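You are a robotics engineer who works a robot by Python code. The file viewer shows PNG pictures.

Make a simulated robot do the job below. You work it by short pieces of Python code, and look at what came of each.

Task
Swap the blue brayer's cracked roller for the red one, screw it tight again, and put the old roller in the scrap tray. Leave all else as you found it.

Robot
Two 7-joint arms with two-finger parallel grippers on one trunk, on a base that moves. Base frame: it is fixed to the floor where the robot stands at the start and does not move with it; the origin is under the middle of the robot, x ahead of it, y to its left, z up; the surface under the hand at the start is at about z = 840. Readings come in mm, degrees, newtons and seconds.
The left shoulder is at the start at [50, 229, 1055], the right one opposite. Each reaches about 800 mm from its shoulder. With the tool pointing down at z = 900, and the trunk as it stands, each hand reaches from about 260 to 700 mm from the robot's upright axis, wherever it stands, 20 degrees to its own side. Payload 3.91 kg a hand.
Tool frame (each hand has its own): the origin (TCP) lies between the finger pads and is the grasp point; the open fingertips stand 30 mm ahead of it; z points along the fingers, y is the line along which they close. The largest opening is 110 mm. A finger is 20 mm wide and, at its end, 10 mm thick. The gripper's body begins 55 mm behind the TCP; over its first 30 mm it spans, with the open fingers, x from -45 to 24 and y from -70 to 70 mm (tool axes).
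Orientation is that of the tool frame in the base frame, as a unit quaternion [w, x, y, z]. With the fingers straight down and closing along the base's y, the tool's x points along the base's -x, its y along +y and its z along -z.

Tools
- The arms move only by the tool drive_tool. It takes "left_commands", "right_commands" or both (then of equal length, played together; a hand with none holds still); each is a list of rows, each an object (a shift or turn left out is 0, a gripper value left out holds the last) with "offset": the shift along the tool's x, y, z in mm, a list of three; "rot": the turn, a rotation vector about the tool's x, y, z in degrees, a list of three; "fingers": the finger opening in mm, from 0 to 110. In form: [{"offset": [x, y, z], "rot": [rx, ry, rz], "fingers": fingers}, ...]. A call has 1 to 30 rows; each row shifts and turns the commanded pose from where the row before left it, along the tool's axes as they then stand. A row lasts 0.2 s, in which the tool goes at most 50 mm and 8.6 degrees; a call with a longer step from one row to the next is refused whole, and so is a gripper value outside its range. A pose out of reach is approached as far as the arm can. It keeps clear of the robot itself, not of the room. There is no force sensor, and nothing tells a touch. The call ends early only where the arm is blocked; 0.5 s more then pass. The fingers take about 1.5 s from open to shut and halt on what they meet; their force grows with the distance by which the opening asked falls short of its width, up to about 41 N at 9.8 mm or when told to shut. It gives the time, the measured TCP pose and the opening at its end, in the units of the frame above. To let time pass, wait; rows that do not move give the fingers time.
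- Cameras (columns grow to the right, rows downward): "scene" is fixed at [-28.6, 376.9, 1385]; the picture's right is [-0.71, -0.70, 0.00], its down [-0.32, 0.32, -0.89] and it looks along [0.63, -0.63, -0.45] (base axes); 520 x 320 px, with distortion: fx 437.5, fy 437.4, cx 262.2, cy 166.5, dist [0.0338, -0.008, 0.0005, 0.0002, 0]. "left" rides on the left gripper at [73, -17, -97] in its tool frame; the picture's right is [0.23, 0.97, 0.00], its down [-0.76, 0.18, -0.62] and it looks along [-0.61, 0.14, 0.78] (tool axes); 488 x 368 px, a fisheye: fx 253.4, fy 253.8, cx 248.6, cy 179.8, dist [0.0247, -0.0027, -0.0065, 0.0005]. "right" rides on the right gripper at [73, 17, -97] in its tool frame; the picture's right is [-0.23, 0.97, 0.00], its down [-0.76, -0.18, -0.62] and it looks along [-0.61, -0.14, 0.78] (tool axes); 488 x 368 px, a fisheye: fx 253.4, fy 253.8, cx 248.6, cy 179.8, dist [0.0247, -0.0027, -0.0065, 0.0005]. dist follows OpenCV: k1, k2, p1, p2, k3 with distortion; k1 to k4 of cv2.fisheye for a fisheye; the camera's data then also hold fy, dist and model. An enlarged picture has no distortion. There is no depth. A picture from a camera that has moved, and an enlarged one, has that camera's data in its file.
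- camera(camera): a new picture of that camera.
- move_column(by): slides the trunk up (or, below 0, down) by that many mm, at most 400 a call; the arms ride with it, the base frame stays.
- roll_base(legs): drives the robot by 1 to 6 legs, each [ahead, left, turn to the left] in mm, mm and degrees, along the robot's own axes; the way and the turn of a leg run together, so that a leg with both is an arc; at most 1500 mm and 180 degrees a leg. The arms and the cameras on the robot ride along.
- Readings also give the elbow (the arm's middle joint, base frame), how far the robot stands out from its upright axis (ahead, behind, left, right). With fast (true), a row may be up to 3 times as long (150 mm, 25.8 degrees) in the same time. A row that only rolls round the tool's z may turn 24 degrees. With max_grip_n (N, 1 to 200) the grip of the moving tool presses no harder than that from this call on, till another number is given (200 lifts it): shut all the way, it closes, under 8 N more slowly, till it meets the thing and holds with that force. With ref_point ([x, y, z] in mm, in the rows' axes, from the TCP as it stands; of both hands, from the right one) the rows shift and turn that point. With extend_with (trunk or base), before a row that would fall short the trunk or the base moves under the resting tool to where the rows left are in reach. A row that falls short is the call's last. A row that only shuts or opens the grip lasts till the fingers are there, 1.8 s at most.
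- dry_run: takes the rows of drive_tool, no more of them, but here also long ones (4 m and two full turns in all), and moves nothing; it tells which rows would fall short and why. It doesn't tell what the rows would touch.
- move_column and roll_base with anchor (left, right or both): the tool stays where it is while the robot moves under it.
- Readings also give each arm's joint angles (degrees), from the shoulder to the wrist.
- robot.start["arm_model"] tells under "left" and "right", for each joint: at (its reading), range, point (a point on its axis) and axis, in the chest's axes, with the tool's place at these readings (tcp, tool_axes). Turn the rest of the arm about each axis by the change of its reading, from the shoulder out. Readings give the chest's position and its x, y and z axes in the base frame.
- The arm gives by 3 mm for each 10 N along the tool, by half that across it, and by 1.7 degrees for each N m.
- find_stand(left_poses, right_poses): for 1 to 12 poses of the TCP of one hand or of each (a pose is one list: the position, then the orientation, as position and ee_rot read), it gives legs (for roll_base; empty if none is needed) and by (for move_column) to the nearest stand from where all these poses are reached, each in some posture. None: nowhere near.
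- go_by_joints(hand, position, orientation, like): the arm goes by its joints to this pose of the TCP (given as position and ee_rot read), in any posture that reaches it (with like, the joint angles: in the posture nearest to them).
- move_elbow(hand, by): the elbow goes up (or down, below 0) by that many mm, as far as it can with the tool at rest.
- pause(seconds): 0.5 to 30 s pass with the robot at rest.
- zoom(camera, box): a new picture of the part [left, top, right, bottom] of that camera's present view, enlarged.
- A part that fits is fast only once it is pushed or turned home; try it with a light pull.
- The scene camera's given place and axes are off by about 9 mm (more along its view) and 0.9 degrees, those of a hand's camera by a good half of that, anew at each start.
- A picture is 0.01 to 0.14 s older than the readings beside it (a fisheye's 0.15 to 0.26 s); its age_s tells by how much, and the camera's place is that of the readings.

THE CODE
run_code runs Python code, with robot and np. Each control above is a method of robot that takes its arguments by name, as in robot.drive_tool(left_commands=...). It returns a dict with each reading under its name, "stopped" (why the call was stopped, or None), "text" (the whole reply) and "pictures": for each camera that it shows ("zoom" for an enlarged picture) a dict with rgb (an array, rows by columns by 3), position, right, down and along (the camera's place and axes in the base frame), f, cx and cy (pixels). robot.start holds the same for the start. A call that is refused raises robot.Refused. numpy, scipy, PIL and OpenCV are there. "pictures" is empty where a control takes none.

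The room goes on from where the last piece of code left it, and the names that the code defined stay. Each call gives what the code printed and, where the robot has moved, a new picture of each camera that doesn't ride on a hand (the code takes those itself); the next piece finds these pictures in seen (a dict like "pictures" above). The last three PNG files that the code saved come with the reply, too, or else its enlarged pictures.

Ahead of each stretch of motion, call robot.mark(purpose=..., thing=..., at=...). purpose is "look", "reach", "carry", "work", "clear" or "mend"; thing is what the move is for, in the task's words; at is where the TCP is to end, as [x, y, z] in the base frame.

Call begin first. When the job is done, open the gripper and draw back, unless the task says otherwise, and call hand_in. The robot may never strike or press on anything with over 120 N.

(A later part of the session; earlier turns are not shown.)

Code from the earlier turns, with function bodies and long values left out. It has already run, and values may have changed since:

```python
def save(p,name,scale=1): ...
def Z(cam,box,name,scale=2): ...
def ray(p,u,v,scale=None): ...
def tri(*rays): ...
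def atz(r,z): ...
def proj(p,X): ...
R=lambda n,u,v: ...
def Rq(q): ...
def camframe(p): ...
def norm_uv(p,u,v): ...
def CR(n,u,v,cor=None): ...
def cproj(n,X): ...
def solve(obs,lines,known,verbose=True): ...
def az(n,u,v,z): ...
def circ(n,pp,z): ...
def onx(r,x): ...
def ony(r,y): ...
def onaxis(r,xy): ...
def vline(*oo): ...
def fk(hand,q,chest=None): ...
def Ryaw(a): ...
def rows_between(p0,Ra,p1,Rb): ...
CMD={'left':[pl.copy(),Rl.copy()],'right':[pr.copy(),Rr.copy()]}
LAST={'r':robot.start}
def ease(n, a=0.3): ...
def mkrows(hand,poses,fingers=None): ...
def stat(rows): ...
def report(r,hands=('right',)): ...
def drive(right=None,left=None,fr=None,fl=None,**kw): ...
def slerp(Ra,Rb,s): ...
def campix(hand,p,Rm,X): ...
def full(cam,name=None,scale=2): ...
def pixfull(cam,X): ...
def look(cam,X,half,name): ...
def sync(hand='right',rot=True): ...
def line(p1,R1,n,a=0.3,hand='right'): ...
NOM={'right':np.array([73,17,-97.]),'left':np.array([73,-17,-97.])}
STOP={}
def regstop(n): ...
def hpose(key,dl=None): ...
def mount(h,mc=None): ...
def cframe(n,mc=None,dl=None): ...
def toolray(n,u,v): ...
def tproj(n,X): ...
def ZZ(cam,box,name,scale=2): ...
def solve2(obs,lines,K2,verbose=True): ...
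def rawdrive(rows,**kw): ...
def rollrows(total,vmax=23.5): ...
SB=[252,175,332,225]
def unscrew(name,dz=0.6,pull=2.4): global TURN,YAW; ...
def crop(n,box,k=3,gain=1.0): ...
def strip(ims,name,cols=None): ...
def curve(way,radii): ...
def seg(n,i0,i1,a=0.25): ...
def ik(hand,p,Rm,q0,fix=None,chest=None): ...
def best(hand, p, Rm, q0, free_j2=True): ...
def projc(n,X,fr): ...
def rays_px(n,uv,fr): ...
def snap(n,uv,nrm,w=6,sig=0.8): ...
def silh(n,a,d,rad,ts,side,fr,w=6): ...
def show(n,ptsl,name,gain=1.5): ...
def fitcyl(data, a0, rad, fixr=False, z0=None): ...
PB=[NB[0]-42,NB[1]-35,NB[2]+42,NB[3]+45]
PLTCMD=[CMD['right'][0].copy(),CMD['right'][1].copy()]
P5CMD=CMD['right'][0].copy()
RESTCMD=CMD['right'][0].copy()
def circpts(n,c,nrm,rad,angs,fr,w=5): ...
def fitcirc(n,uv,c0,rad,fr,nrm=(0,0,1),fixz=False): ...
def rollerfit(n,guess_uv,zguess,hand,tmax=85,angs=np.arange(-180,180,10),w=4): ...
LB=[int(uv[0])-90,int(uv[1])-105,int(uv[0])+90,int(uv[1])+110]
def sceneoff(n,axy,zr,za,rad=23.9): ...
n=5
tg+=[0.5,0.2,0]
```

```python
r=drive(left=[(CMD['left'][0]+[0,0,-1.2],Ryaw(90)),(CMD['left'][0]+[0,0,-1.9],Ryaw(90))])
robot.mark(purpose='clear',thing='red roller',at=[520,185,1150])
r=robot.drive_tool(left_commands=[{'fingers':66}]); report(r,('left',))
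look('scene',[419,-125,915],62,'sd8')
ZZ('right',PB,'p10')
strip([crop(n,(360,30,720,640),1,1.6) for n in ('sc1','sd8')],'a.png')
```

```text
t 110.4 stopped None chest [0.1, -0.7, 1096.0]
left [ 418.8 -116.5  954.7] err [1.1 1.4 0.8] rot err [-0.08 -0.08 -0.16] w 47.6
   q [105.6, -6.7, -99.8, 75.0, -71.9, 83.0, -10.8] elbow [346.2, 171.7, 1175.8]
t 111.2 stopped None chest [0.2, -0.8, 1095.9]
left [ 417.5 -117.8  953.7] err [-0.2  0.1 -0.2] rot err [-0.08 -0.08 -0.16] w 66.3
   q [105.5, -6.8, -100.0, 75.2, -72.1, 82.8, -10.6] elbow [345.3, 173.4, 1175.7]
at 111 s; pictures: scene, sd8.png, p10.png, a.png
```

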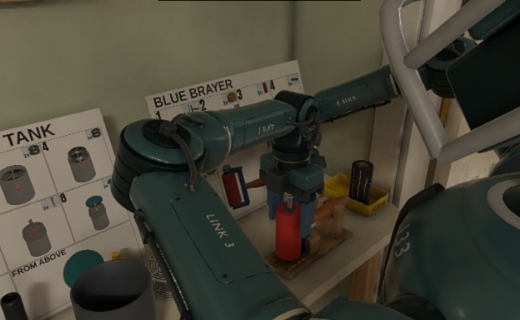

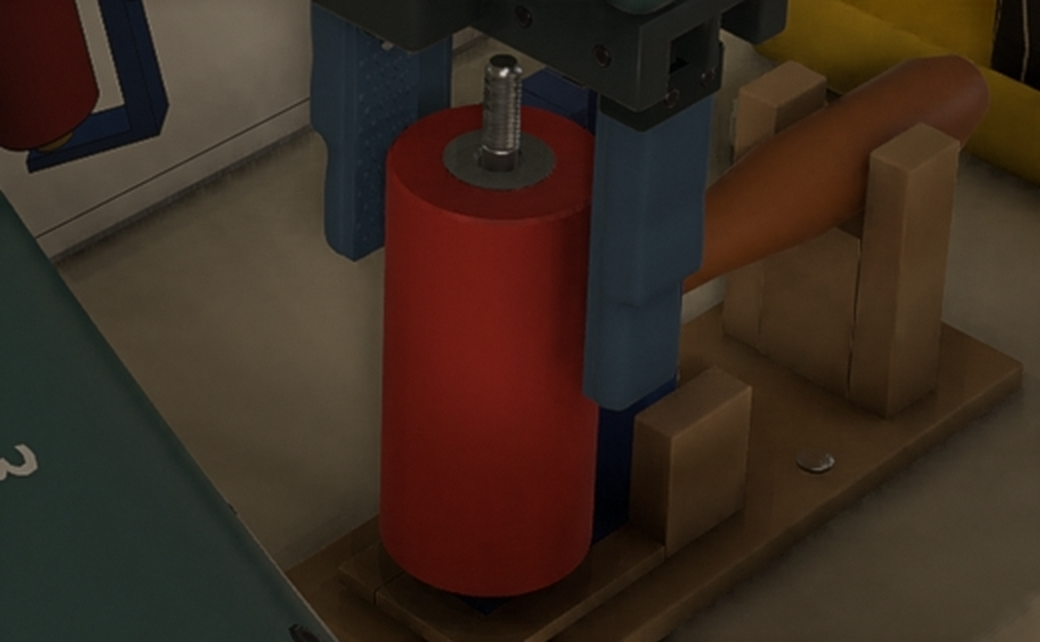

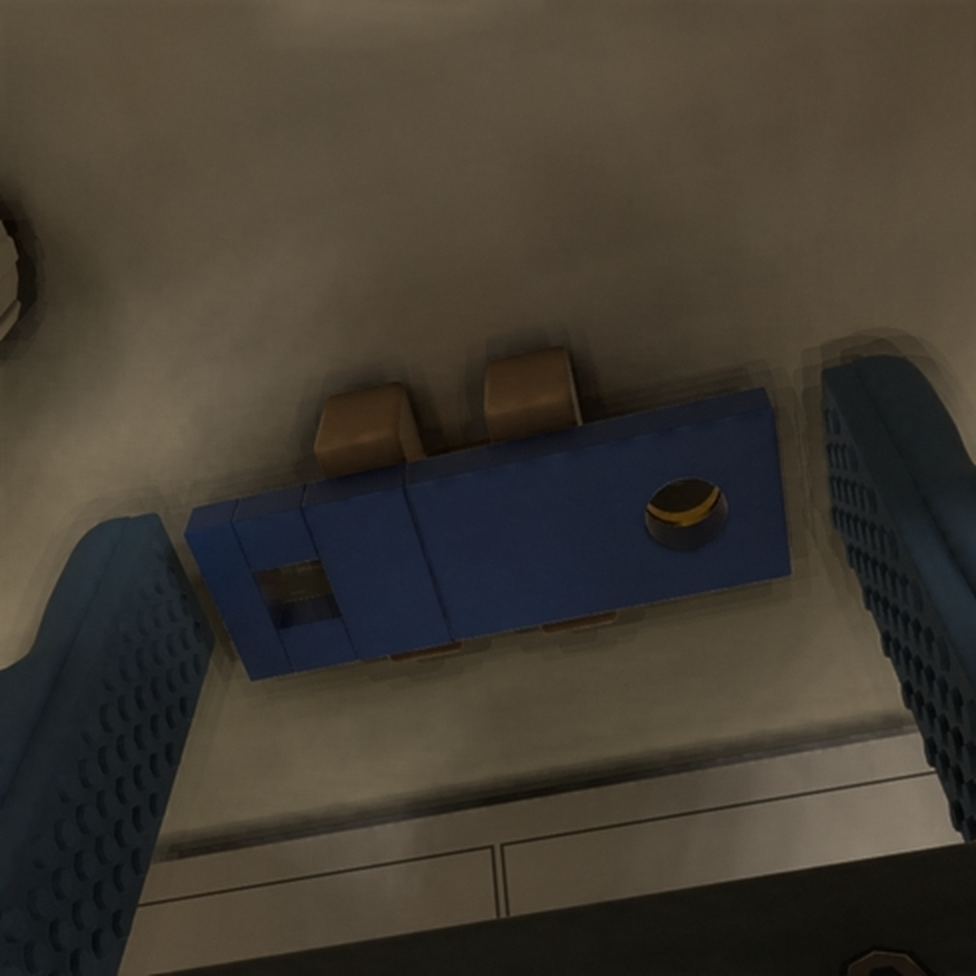

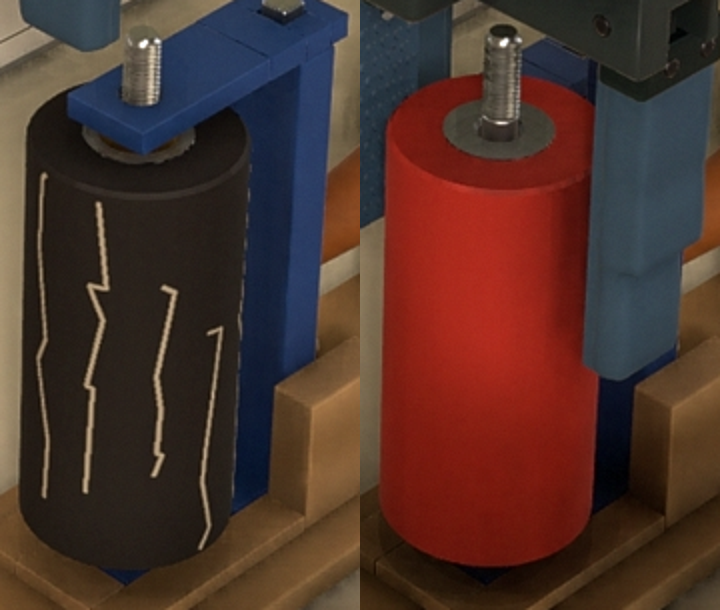

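```python
robot.mark(purpose='reach',thing='top plate',at=[538,-260,880])
r=rawdrive([{'fingers':0}],max_grip_n=25)
ZZ('right',PB,'p11')
n=23
p0=CMD['right'][0]; print(P5CMD,PLTCMD[0])
PH=np.array([PLTCMD[0][0],PLTCMD[0][1],1025.5])
f,L=curve([p0,[p0[0],p0[1],1036],[PH[0]+14,PH[1]-14,1036],PH],[(75,70),(14,14)])
pathR=[(f(a),Ryaw(0)) for a in seg(n,2,n,0.35)]
pl0=CMD['left'][0]; LH=np.array([470,175,1150.])
fL,LL=curve([pl0,[pl0[0],pl0[1],1040],LH],[(45,90)])
pathL=[(fL(a),Ryaw(90)) for a in seg(n,0,17,0.3)]
rowsR,rowsL=mkrows('right',pathR),mkrows('left',pathL)
txt=robot.dry_run(right_commands=rowsR,left_commands=rowsL)['text']
print(stat(rowsR),stat(rowsL),txt)
for a,b in zip(pathR,pathL): print(a[0].round(),b[0].round(),round(np.linalg.norm(a[0]+a[1]@NOM['right']-b[0]-b[1]@NOM['left'])))
```

```text
t 112.2 stopped None chest [0.2, -0.8, 1095.9]
right [ 537.8 -260.   880. ] err [-0.5  0.3 -1.2] rot err [0.   0.   0.11] w 66.3
   q [-66.8, 145.0, 46.3, 80.8, -64.3, 65.6, -147.4] elbow [294.6, -393.6, 1187.3]
[ 419.05 -139.28 1029.63] [ 419.05 -139.28  993.63]
(23, np.float64(21.9), np.float64(0.0)) (23, np.float64(32.7), np.float64(0.0)) every row is in reach
[ 538. -260.  881.] [ 418. -118.  957.] 97
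[ 538. -260.  881.] [ 418. -118.  967.] 105
[ 538. -260.  883.] [ 418. -118.  983.] 117
[ 538. -260.  887.] [ 418. -117. 1005.] 133
[ 538. -260.  895.] [ 420. -103. 1030.] 154
[ 538. -260.  905.] [ 425.  -78. 1050.] 174
[ 538. -260.  918.] [ 430.  -50. 1065.] 191
[ 538. -260.  935.] [ 435.  -20. 1077.] 207
[ 538. -260.  954.] [ 441.   11. 1088.] 225
[ 538. -260.  976.] [ 446.   41. 1100.] 244
[ 534. -256.  997.] [ 451.   71. 1111.] 263
[ 527. -248. 1016.] [ 457.  101. 1122.] 281
[ 514. -236. 1029.] [ 462.  128. 1132.] 295
[ 500. -221. 1035.] [ 465.  148. 1140.] 304
[ 484. -205. 1036.] [ 468.  163. 1146.] 308
[ 469. -190. 1036.] [ 469.  172. 1149.] 308
[ 455. -176. 1036.] [ 470.  175. 1150.] 303
[ 444. -164. 1036.] [ 470.  175. 1150.] 298
[ 434. -155. 1035.] [ 470.  175. 1150.] 294
[ 427. -148. 1032.] [ 470.  175. 1150.] 293
[ 423. -143. 1028.] [ 470.  175. 1150.] 293
[ 420. -140. 1026.] [ 470.  175. 1150.] 293
[ 419. -139. 1026.] [ 470.  175. 1150.] 293
at 112 s; pictures: scene, p11.png
```

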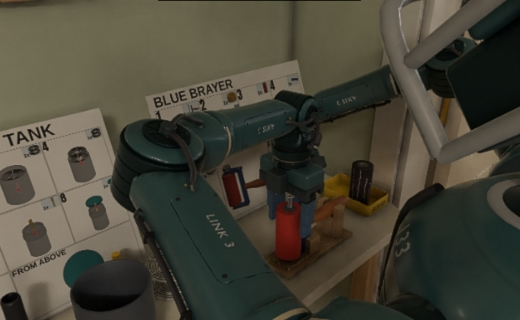

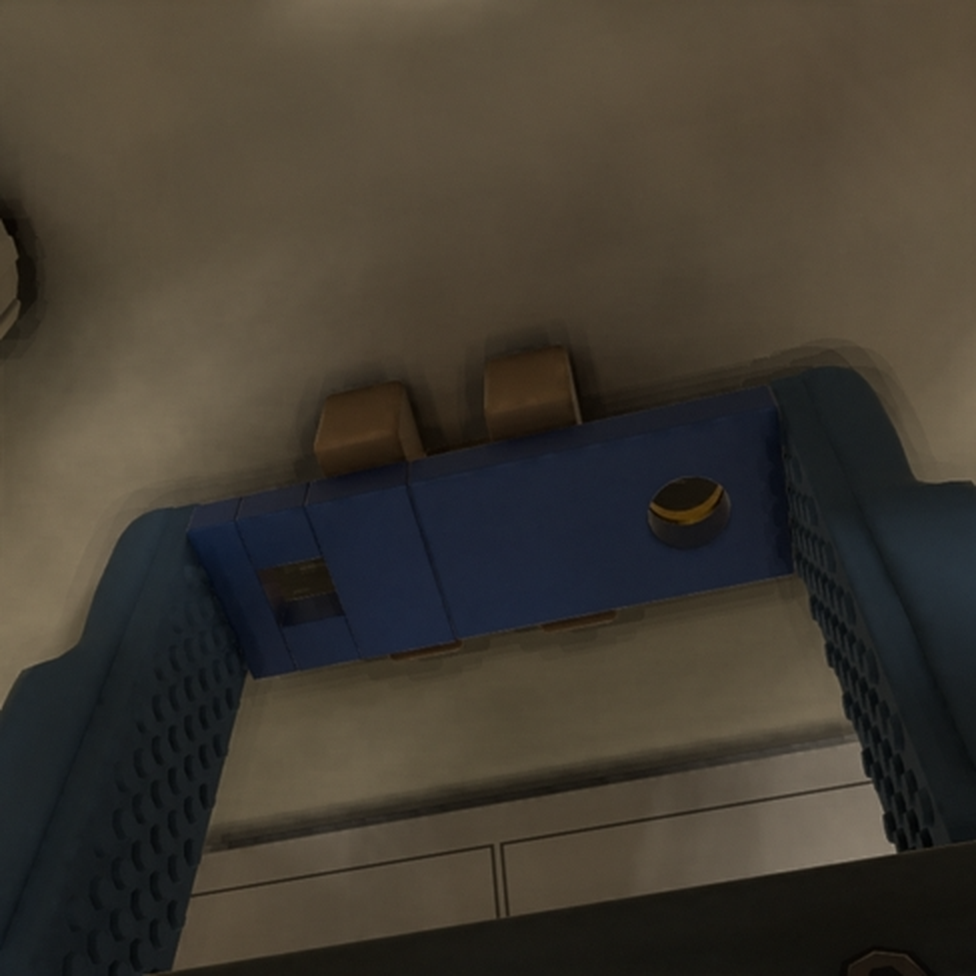

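```python
robot.mark(purpose='carry',thing='top plate (back onto axle and peg)',at=[419,-139.3,993])
r=drive(right=pathR,left=pathL)
ZZ('right',PB,'p12'); ZZ('scene',SB,'sp12')
```

```text
t 117.1 stopped None chest [0.2, 0.2, 1094.4]
right [ 417.1 -141.5 1024.2] err [-1.95 -2.22 -1.3 ] rot err [0.11 0.   0.11] w 66.3
   q [-46.4, 146.9, 57.7, 106.3, -56.6, 76.8, -121.5] elbow [254.1, -385.8, 1270.4]
left [ 471.1  176.5 1148.5] err [ 1.1  1.5 -1.5] rot err [-0.08 -0.08 -0.16] w 66.3
   q [124.0, 33.4, -96.0, 81.1, -63.5, 106.7, -40.0] elbow [274.6, 384.2, 1243.6]
at 117 s; pictures: scene, p12.png, sp12.png
```

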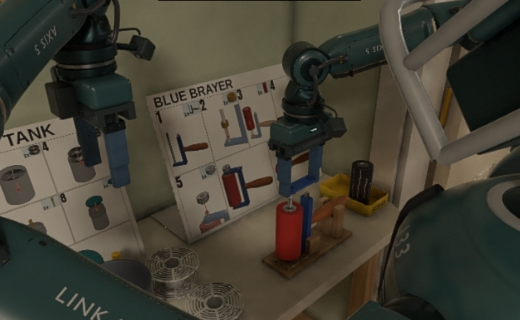

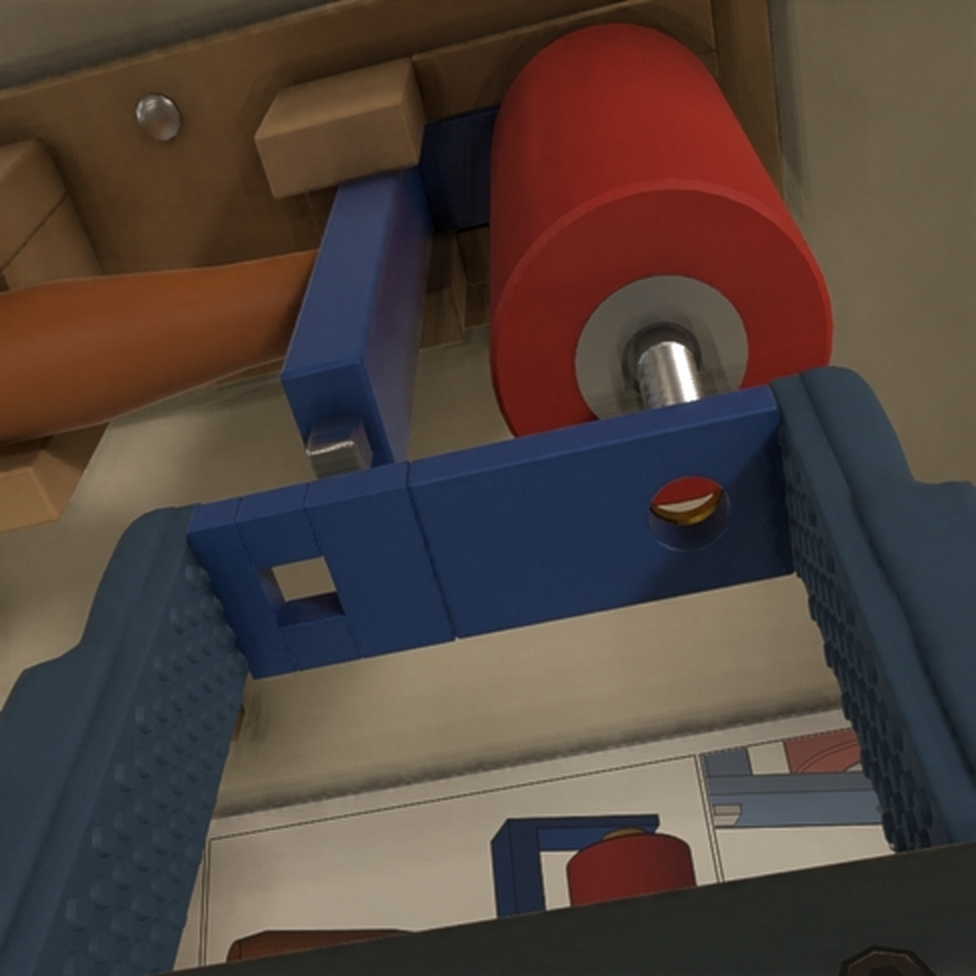

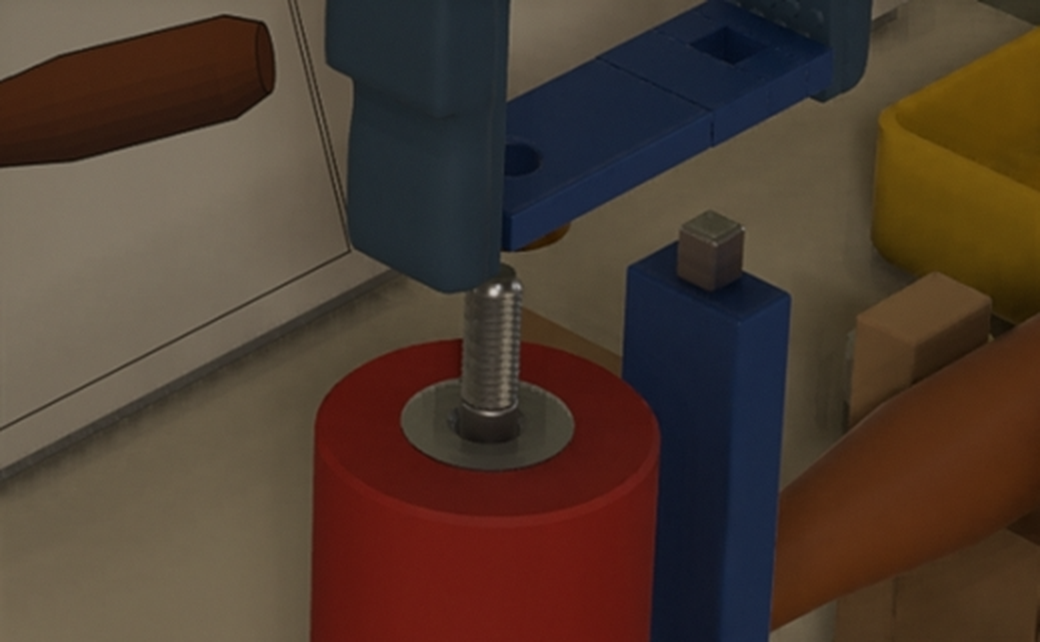

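```python
def platefit(n):
    fr=mount('right')
    c0=atz(toolray(n,690,514),22); uv=circpts(n,c0,[0,0,1],4.6,np.arange(-180,180,15),fr,w=3)
    return fitcirc(n,uv,c0,4.6,fr,fixz=True),uv
h,uv=platefit('p12'); print('round hole',h)
sq=[atz(toolray('p12',u,v),22) for u,v in [(259,570),(326,556),(346,615),(282,629)]]; print('square',sq,np.mean(sq,0))
print('seam',[atz(toolray('p12',u,v),22) for u,v in [(410,487),(456,638)]],'corners',[atz(toolray('p12',u,v),22) for u,v in [(190,535),(254,679),(777,409),(795,573)]])
fr=mount('right'); zt=1024.3
c0=atz(toolray('p12',661,356),zt-960.5); uv2=circpts('p12',c0,[0,0,1],12,np.arange(-100,101,10),fr,w=4); print('hub',fitcirc('p12',uv2,c0,12,fr,fixz=True),fitcirc('p12',uv2,c0,12,fr))
print('post top',[atz(toolray('p12',u,v),zt-965.5) for u,v in [(281,378),(362,361)]])
print('peg top front',[atz(toolray('p12',u,v),zt-974.2) for u,v in [(305,452),(357,441)]])
ll=[silh('p12',np.array([c0[0],c0[1],0.]),[0,0,1],4,np.linspace(zt-972,zt-962,8),sd,fr,w=5) for sd in (-1,1)]
for u_ in ll:
    d=rays_px('p12',u_,fr); print('axle edge y at x=0', (fr[0][1]+d[:,1]*(0-fr[0][0])/d[:,0]).round(2))
show('p12',[uv,uv2]+ll,'a.png')
print('tri hole',tri(CR('p12',690,514),CR('sp12',516,159)),'tri square',tri(CR('p12',303,592),CR('sp12',729,46)))
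print('tri peg',tri(CR('p12',335,463),CR('sp12',712,226)), 'tri hub',tri(CR('p12',661,356),CR('sp12',487,423)))
```

```text
round hole (array([-0.39, 22.4 ,  4.61]), 0.045)
square [array([  3.63, -27.8 ,  22.  ]), array([  3.66, -19.57,  22.  ]), array([ -4.85, -19.83,  22.  ]), array([ -5.02, -28.01,  22.  ])] [ -0.65 -23.8   22.  ]
seam [array([10.13, -7.6 , 22.  ]), array([-11.23,  -7.79,  22.  ])] corners [array([  9.96, -33.85,  22.  ]), array([-11.48, -33.96,  22.  ]), array([10.15, 33.44, 22.  ]), array([-11.38,  33.52,  22.  ])]
hub (array([-0.59, 23.62, 12.07]), 0.025) (array([-0.16, 23.59, 62.86]), 0.024)
post top [array([ 11.07, -27.47,  58.8 ]), array([ 10.88, -16.02,  58.8 ])]
peg top front [array([  3.79, -25.46,  50.1 ]), array([  3.74, -18.19,  50.1 ])]
axle edge y at x=0 [19.9  19.9  19.9  19.91 19.91 20.89 20.93 20.28]
axle edge y at x=0 [27.06 27.08 27.08 27.08 27.14 27.17 27.13 27.19]
tri hole (array([ 417.53, -118.73, 1003.78]), [0.2, 0.2]) tri square (array([ 418.41, -164.57, 1003.18]), [0.2, 0.2])
tri peg (array([ 417.34, -162.64,  974.93]), [0.9, 0.9]) tri hub (array([ 418.35, -117.03,  961.46]), [0.9, 0.9])
at 117 s; pictures: a.png
```

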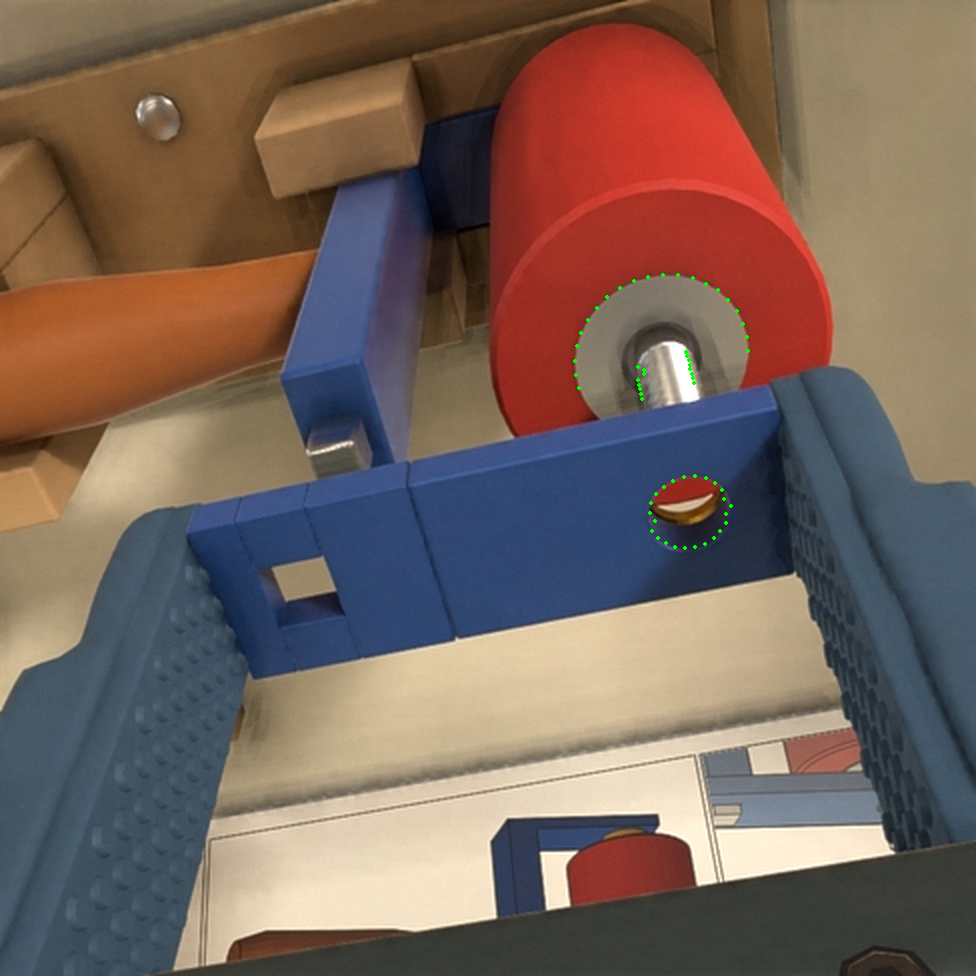

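```python
robot.mark(purpose='carry',thing='top plate (back onto axle and peg)',at=[419,-139.3,993])
r=robot.move_elbow(hand='right',by=-50); report(r)
def platecheck(n,zt):
    fr=mount('right'); c0=np.array([-0.5,23,zt-960.5])
    for w in (9,4):
        uv2=circpts(n,c0,[0,0,1],12,np.arange(-80,81,8),fr,w=w); c,q=fitcirc(n,uv2,c0,12,fr,fixz=True); c0[:2]=c[:2]
    print('hub',c,q,fitcirc(n,uv2,c0,12,fr))
ZZ('right',PB,'p13'); ZZ('scene',SB,'sp13'); platecheck('p13',1024.3)
```

```text
t 118.2 stopped None chest [-0.3, 0.5, 1094.6]
right [ 416.9 -141.5 1023.9] err [-2.15 -2.22 -1.6 ] rot err [0.   0.   0.11] w 66.3
   q [-59.2, 142.2, 74.0, 106.4, -65.9, 87.0, -115.7] elbow [274.9, -400.6, 1224.5]
hub [-1.96 23.23 12.19] 0.018 (array([-0.74, 23.14, 61.18]), 0.017)
at 118 s; pictures: scene, p13.png, sp13.png
```

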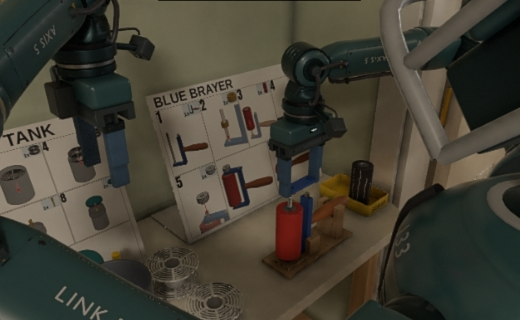

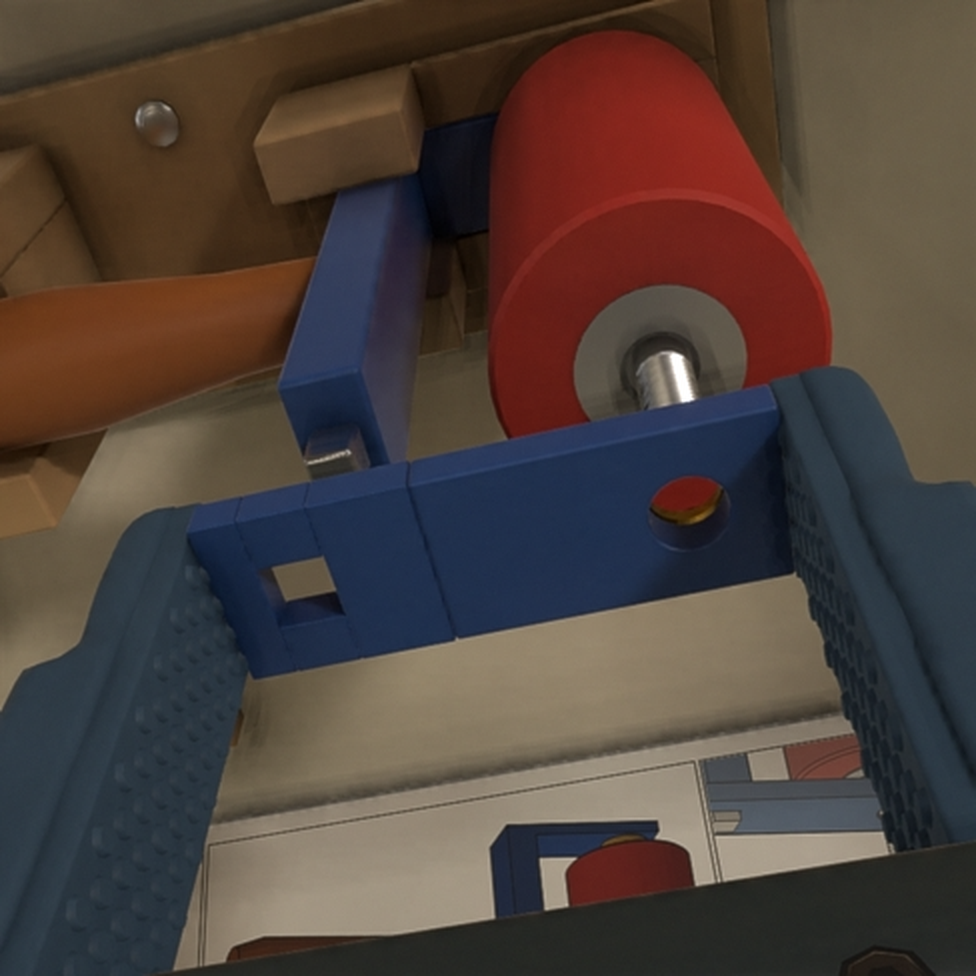

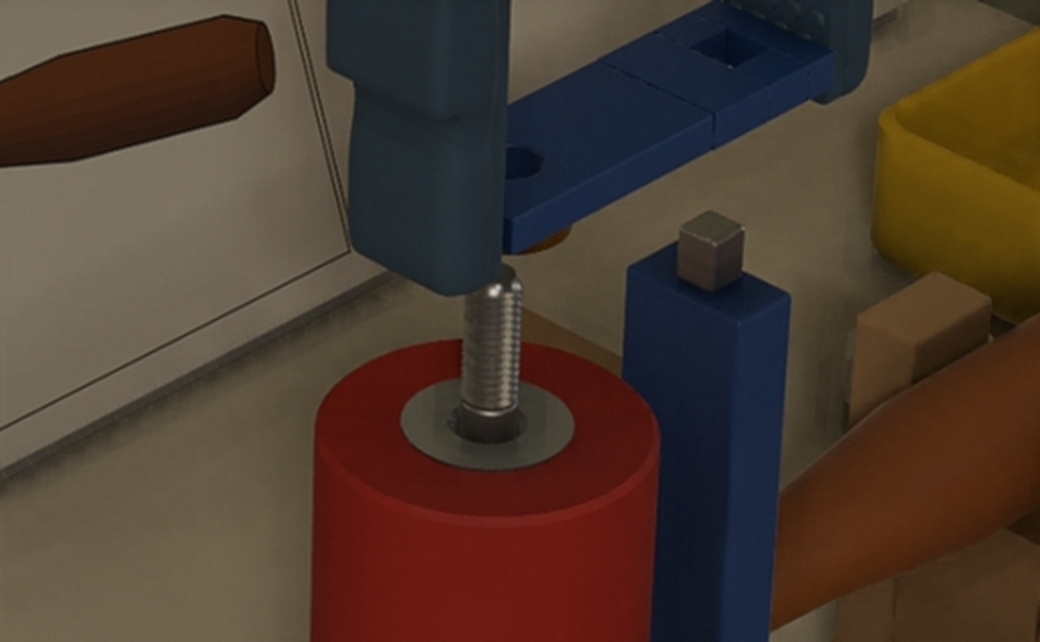

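```python
p0=CMD['right'][0]
r=drive(right=[(p0+[1.1,0.85,-1.5],Ryaw(0))]+[(p0+[1.1,0.85,-d],Ryaw(0)) for d in (3,5.5,8.5,12,15.5,18.5,20)])
ZZ('right',PB,'p14'); ZZ('scene',SB,'sp14'); platecheck('p14',1003.5)
strip([crop(n,(180,380,440,700),1.8,1.6) for n in ('p4','p14')],'a.png')
```

```text
t 120.1 stopped None chest [-0.2, 0.5, 1094.1]
right [ 419.7 -138.7 1003.3] err [-0.45 -0.27 -2.2 ] rot err [0.   0.   0.11] w 66.3
   q [-58.3, 143.0, 69.3, 107.3, -66.2, 82.5, -116.0] elbow [274.5, -400.2, 1225.6]
hub [ 0.36 21.79 12.1 ] 0.014 (array([ 0.99, 21.76, 41.77]), 0.014)
at 120 s; pictures: scene, p14.png, sp14.png, a.png
```

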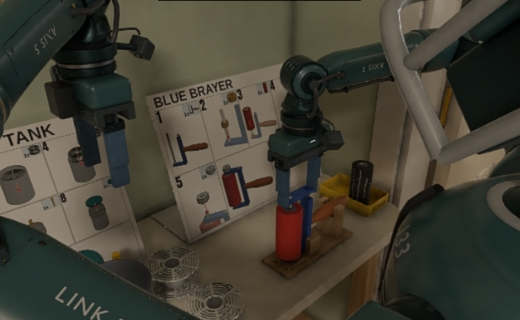

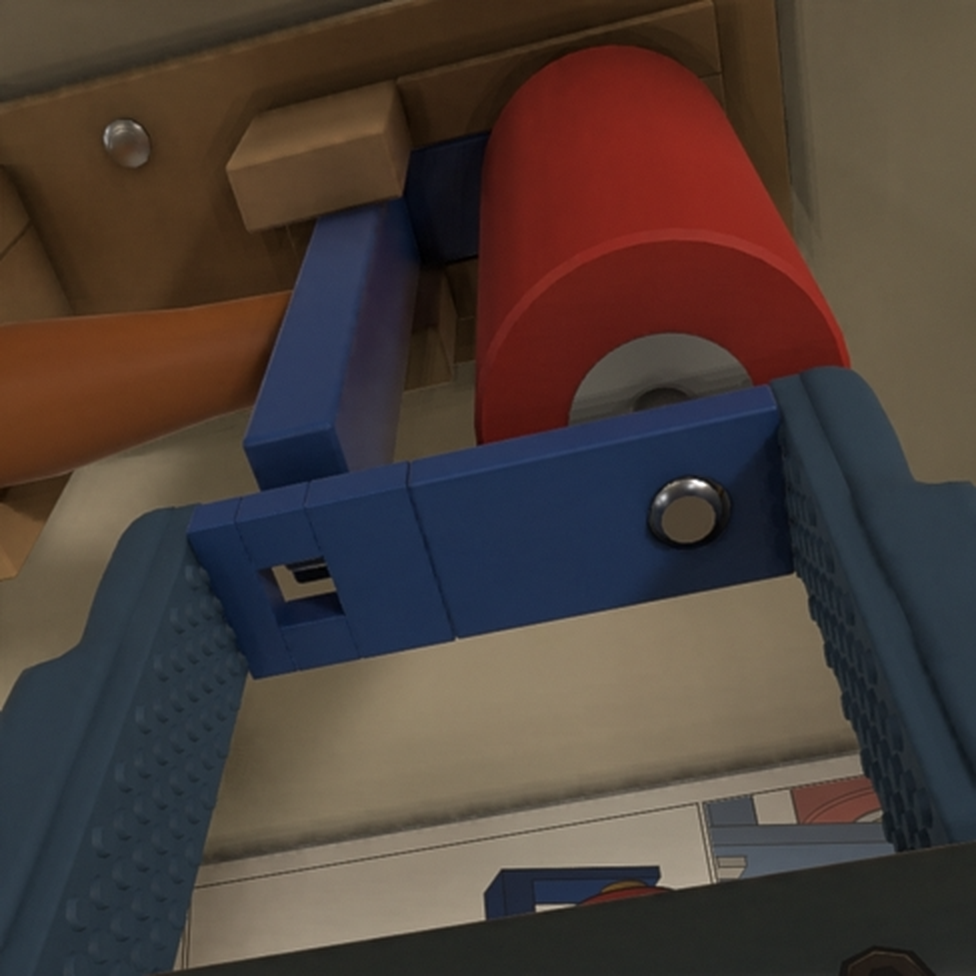

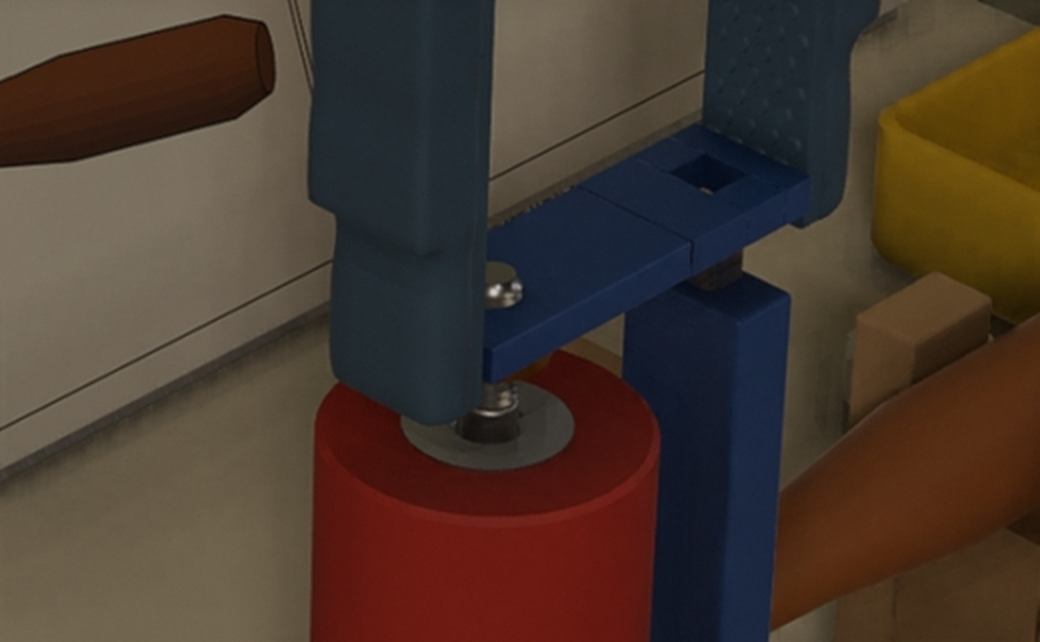

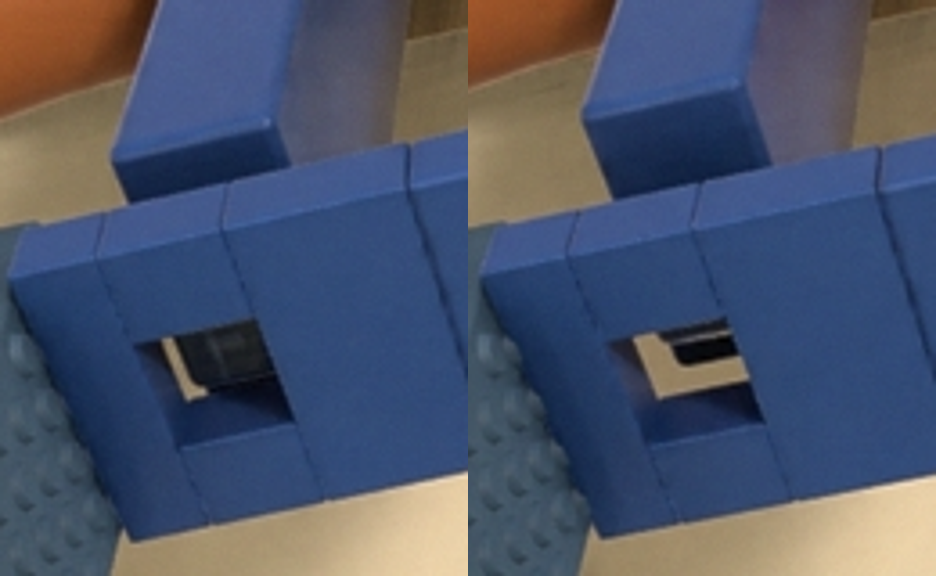

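```python
print('p4 post',[atz(toolray('p4',u,v),36.4) for u,v in [(243,469),(331,447)]])
print('p14 post',[atz(toolray('p14',u,v),38.3) for u,v in [(244,446),(333,427)]])
print('p4 sq',[atz(toolray('p4',u,v),22) for u,v in [(255,572),(322,557),(343,615),(280,629)]])
print('p14 sq',[atz(toolray('p14',u,v),22) for u,v in [(258,570),(326,556),(345,614),(282,628)]])
print('peg far corner p4',atz(toolray('p4',293,596),28.4-0.7),'p14',atz(toolray('p14',297,583),30.3-0.7))
for n in ('sp3','sp4','sp14'): pass
strip([crop(n,(600,110,860,350),1.5,2.0) for n in ('sp4','sp14')],'a.png')
```

```text
p4 post [array([  9.76, -29.83,  36.4 ]), array([ 10.12, -18.35,  36.4 ])]
p14 post [array([ 11.83, -29.22,  38.3 ]), array([ 11.75, -17.75,  38.3 ])]
p4 sq [array([  3.48, -28.35,  22.  ]), array([  3.63, -20.06,  22.  ]), array([ -4.77, -20.18,  22.  ]), array([ -4.97, -28.24,  22.  ])]
p14 sq [array([  3.67, -27.91,  22.  ]), array([  3.67, -19.56,  22.  ]), array([ -4.67, -19.9 ,  22.  ]), array([ -4.87, -27.95,  22.  ])]
peg far corner p4 [ -4.24 -27.06  27.7 ] p14 [ -3.64 -26.57  29.6 ]
at 120 s; pictures: a.png
```

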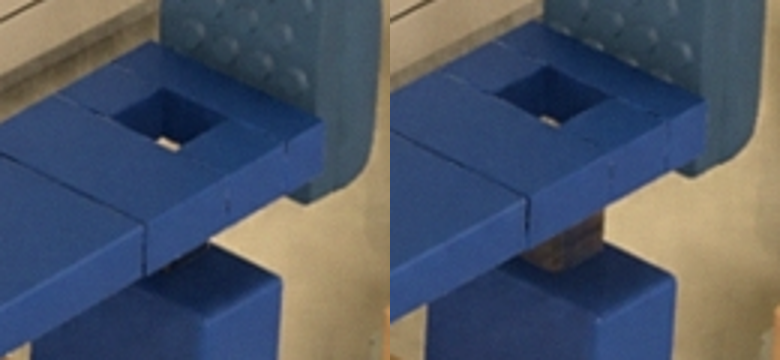

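```python
def rel(pn,sn,c1h,c1s,ph,ps):
    # solve the hand's true place from the plate corner, then the post corner
    a=tri(CR(pn,*c1h),CR(sn,*c1s)); b=tri(CR(pn,*ph),CR(sn,*ps)); print(pn,a,b,a[0]-b[0])
rel('p4','sp4',(187,534),(816,192),(243,469),(787,295))
rel('p14','sp14',(190,535),(808,180),(244,446),(790,295))
rel('p12','sp12',(190,535),(833,53),(281,378),(790,295))
rel('p5','sp5',(187,534),(830,28),(272,376),(787,295))
print('axle in round hole',atz(toolray('p14',689,518),19.6))
```

```text
p4 (array([ 408.12, -172.63,  980.72]), [0.1, 0.1]) (array([ 409.31, -168.94,  964.76]), [0.1, 0.1]) [-1.19 -3.69 15.96]
p14 (array([ 409.65, -172.95,  981.84]), [0.1, 0.1]) (array([ 407.87, -168.35,  965.5 ]), [0.3, 0.3]) [ 1.78 -4.61 16.34]
p12 (array([ 408.47, -175.14, 1002.03]), [0.0, 0.0]) (array([ 407.51, -168.37,  965.55]), [0.6, 0.6]) [ 0.96 -6.78 36.48]
p5 (array([ 407.09, -171.04, 1008.39]), [0.8, 0.8]) (array([ 408.41, -167.27,  965.95]), [0.4, 0.4]) [-1.32 -3.78 42.44]
axle in round hole [ 0.41 22.24 19.6 ]
at 120 s; pictures: none, as the robot has not moved
```

```python
p0=CMD['right'][0]
r=drive(right=[(p0+[-1.0,0.2,0],Ryaw(-0.6)),(p0+[-1.0,0.2,-0.8],Ryaw(-0.6)),(p0+[-1.0,0.2,-2],Ryaw(-0.6)),(p0+[-1.0,0.2,-3.5],Ryaw(-0.6)),(p0+[-1.0,0.2,-5],Ryaw(-0.6))])
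ZZ('right',PB,'p15'); ZZ('scene',SB,'sp15')
```

```text
t 121.4 stopped None chest [-0.2, 0.5, 1094.1]
right [ 418.2 -139.5  999.4] err [-0.95 -1.27 -1.1 ] rot err [0.   0.11 0.37] w 66.3
   q [-58.5, 142.9, 68.8, 107.9, -66.6, 81.9, -115.3] elbow [272.6, -401.6, 1225.1]
at 121 s; pictures: scene, p15.png, sp15.png
```

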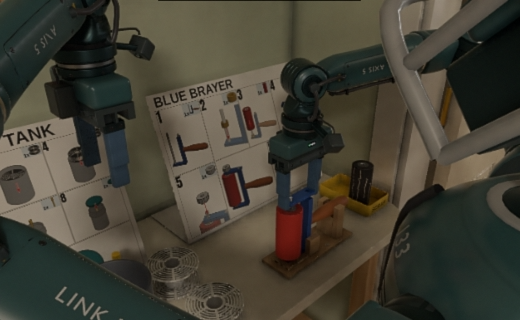

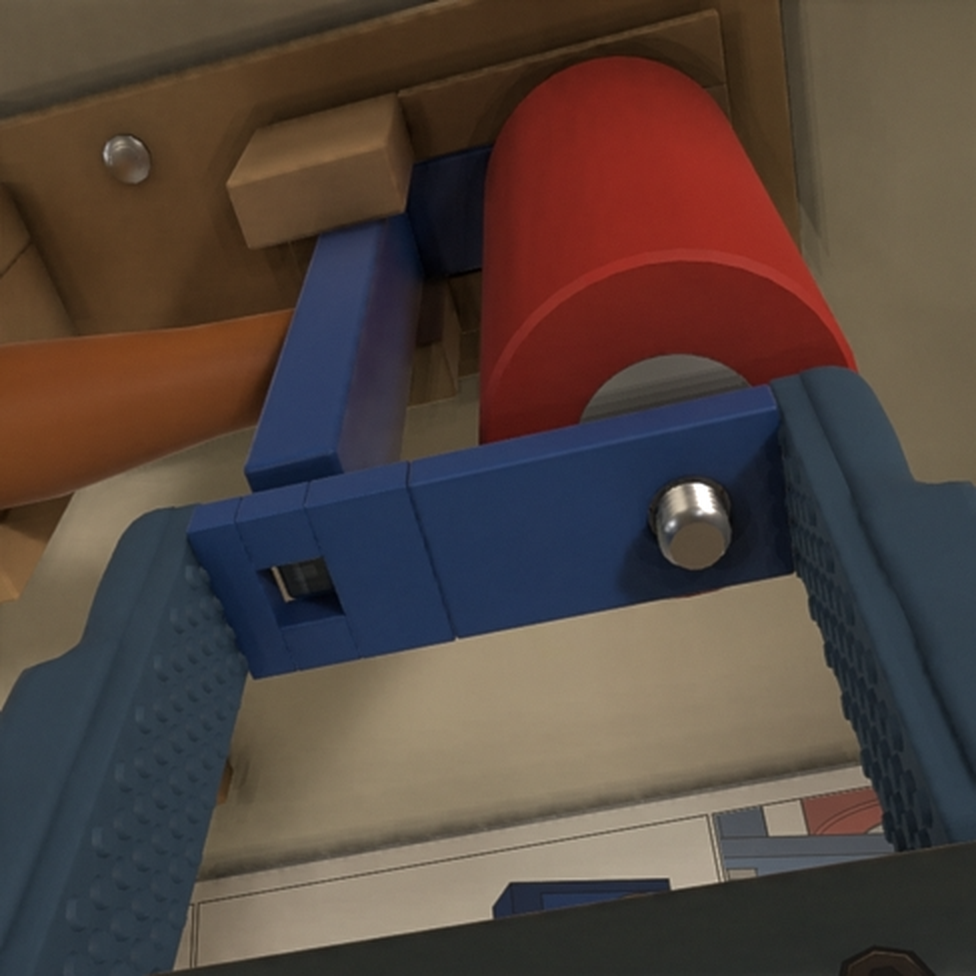

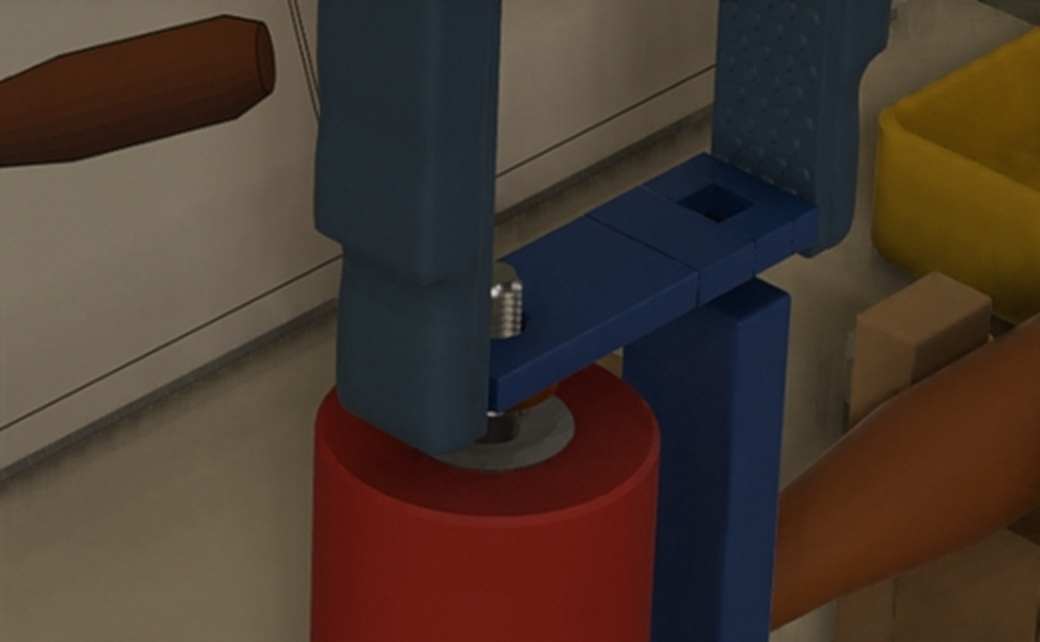

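```python
p0=CMD['right'][0]
r=drive(right=[(p0+[0.2,0.1,-d],Ryaw(-0.6)) for d in (1.5,3.5,5.5,7,7.5)])
ZZ('right',PB,'p16'); ZZ('scene',SB,'sp16')
strip([crop(n,(440,170,840,520),1.25,1.8) for n in ('sp3','sp16')],'a.png')
```

```text
t 122.6 stopped None chest [-0.2, 0.5, 1094.1]
right [ 419.  -138.8  991.1] err [-0.35 -0.67 -1.9 ] rot err [0.   0.11 0.37] w 66.3
   q [-59.0, 143.1, 68.3, 108.2, -67.1, 81.0, -115.0] elbow [275.3, -399.2, 1222.2]
at 123 s; pictures: scene, p16.png, sp16.png, a.png
```

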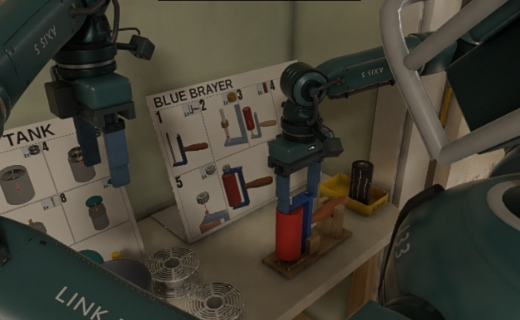

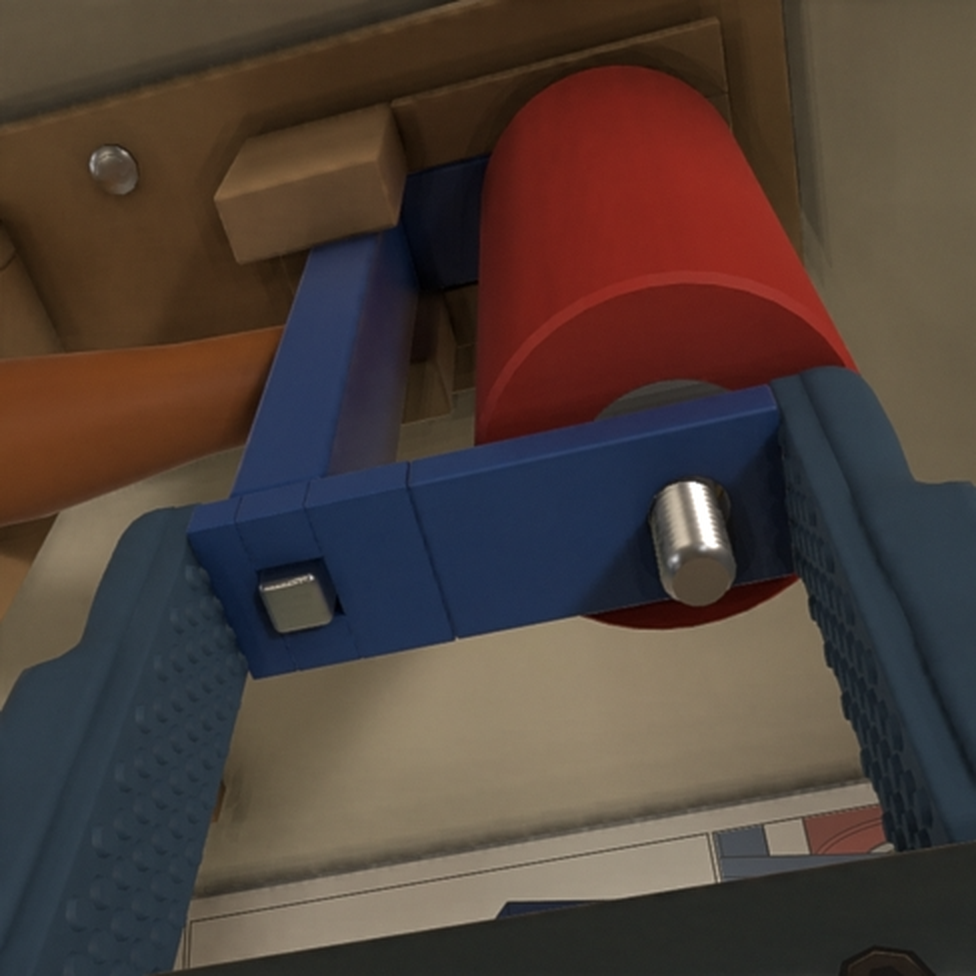

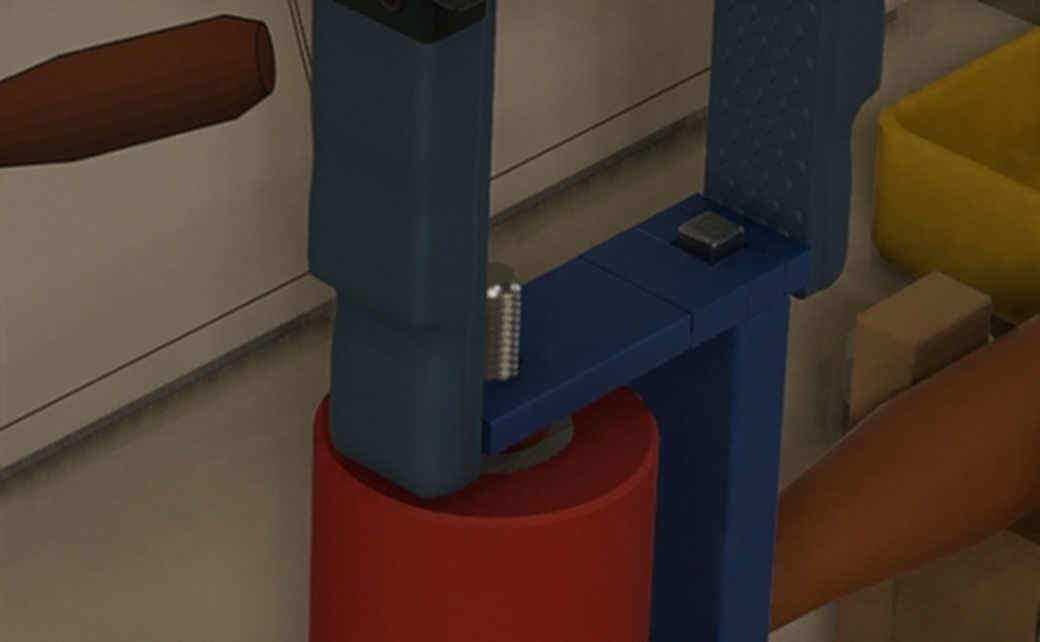

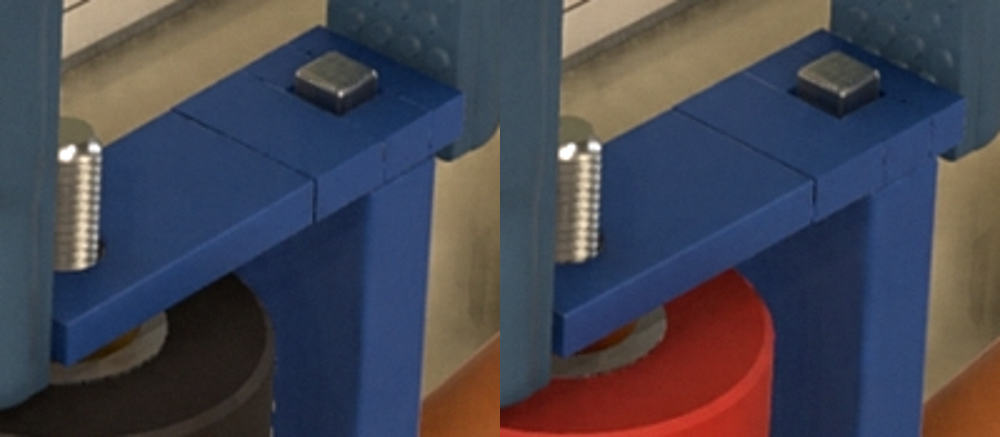

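```python
robot.mark(purpose='clear',thing='top plate',at=[419,-139,1030])
r=rawdrive([{'fingers':78}])
ZZ('scene',SB,'sp17'); ZZ('scene',[30,50,160,190],'sgl')
pL=np.array(LAST['r']['left_position']); RLm=Rq(LAST['r']['left_ee_rot'])
for u,v in []: pass
print([cproj('sgl',pL+RLm@np.array(a)) for a in [(-45,-25,-55),(-45,25,-55),(-24,70,-55),(-24,-70,-55),(-45,0,-100)]])
```

```text
t 123.2 stopped None chest [-0.2, 0.5, 1094.1]
right [ 419.  -138.7  991.1] err [-0.35 -0.57 -1.9 ] rot err [0.   0.11 0.37] w 78.6
   q [-59.0, 143.1, 68.3, 108.2, -67.1, 81.0, -115.0] elbow [275.3, -399.2, 1222.2]
[array([251.79, 296.03]), array([332.69, 348.88]), array([504.49, 377.59]), array([267.19, 236.2 ]), array([249.95, 141.37])]
at 123 s; pictures: scene, sp17.png, sgl.png
```

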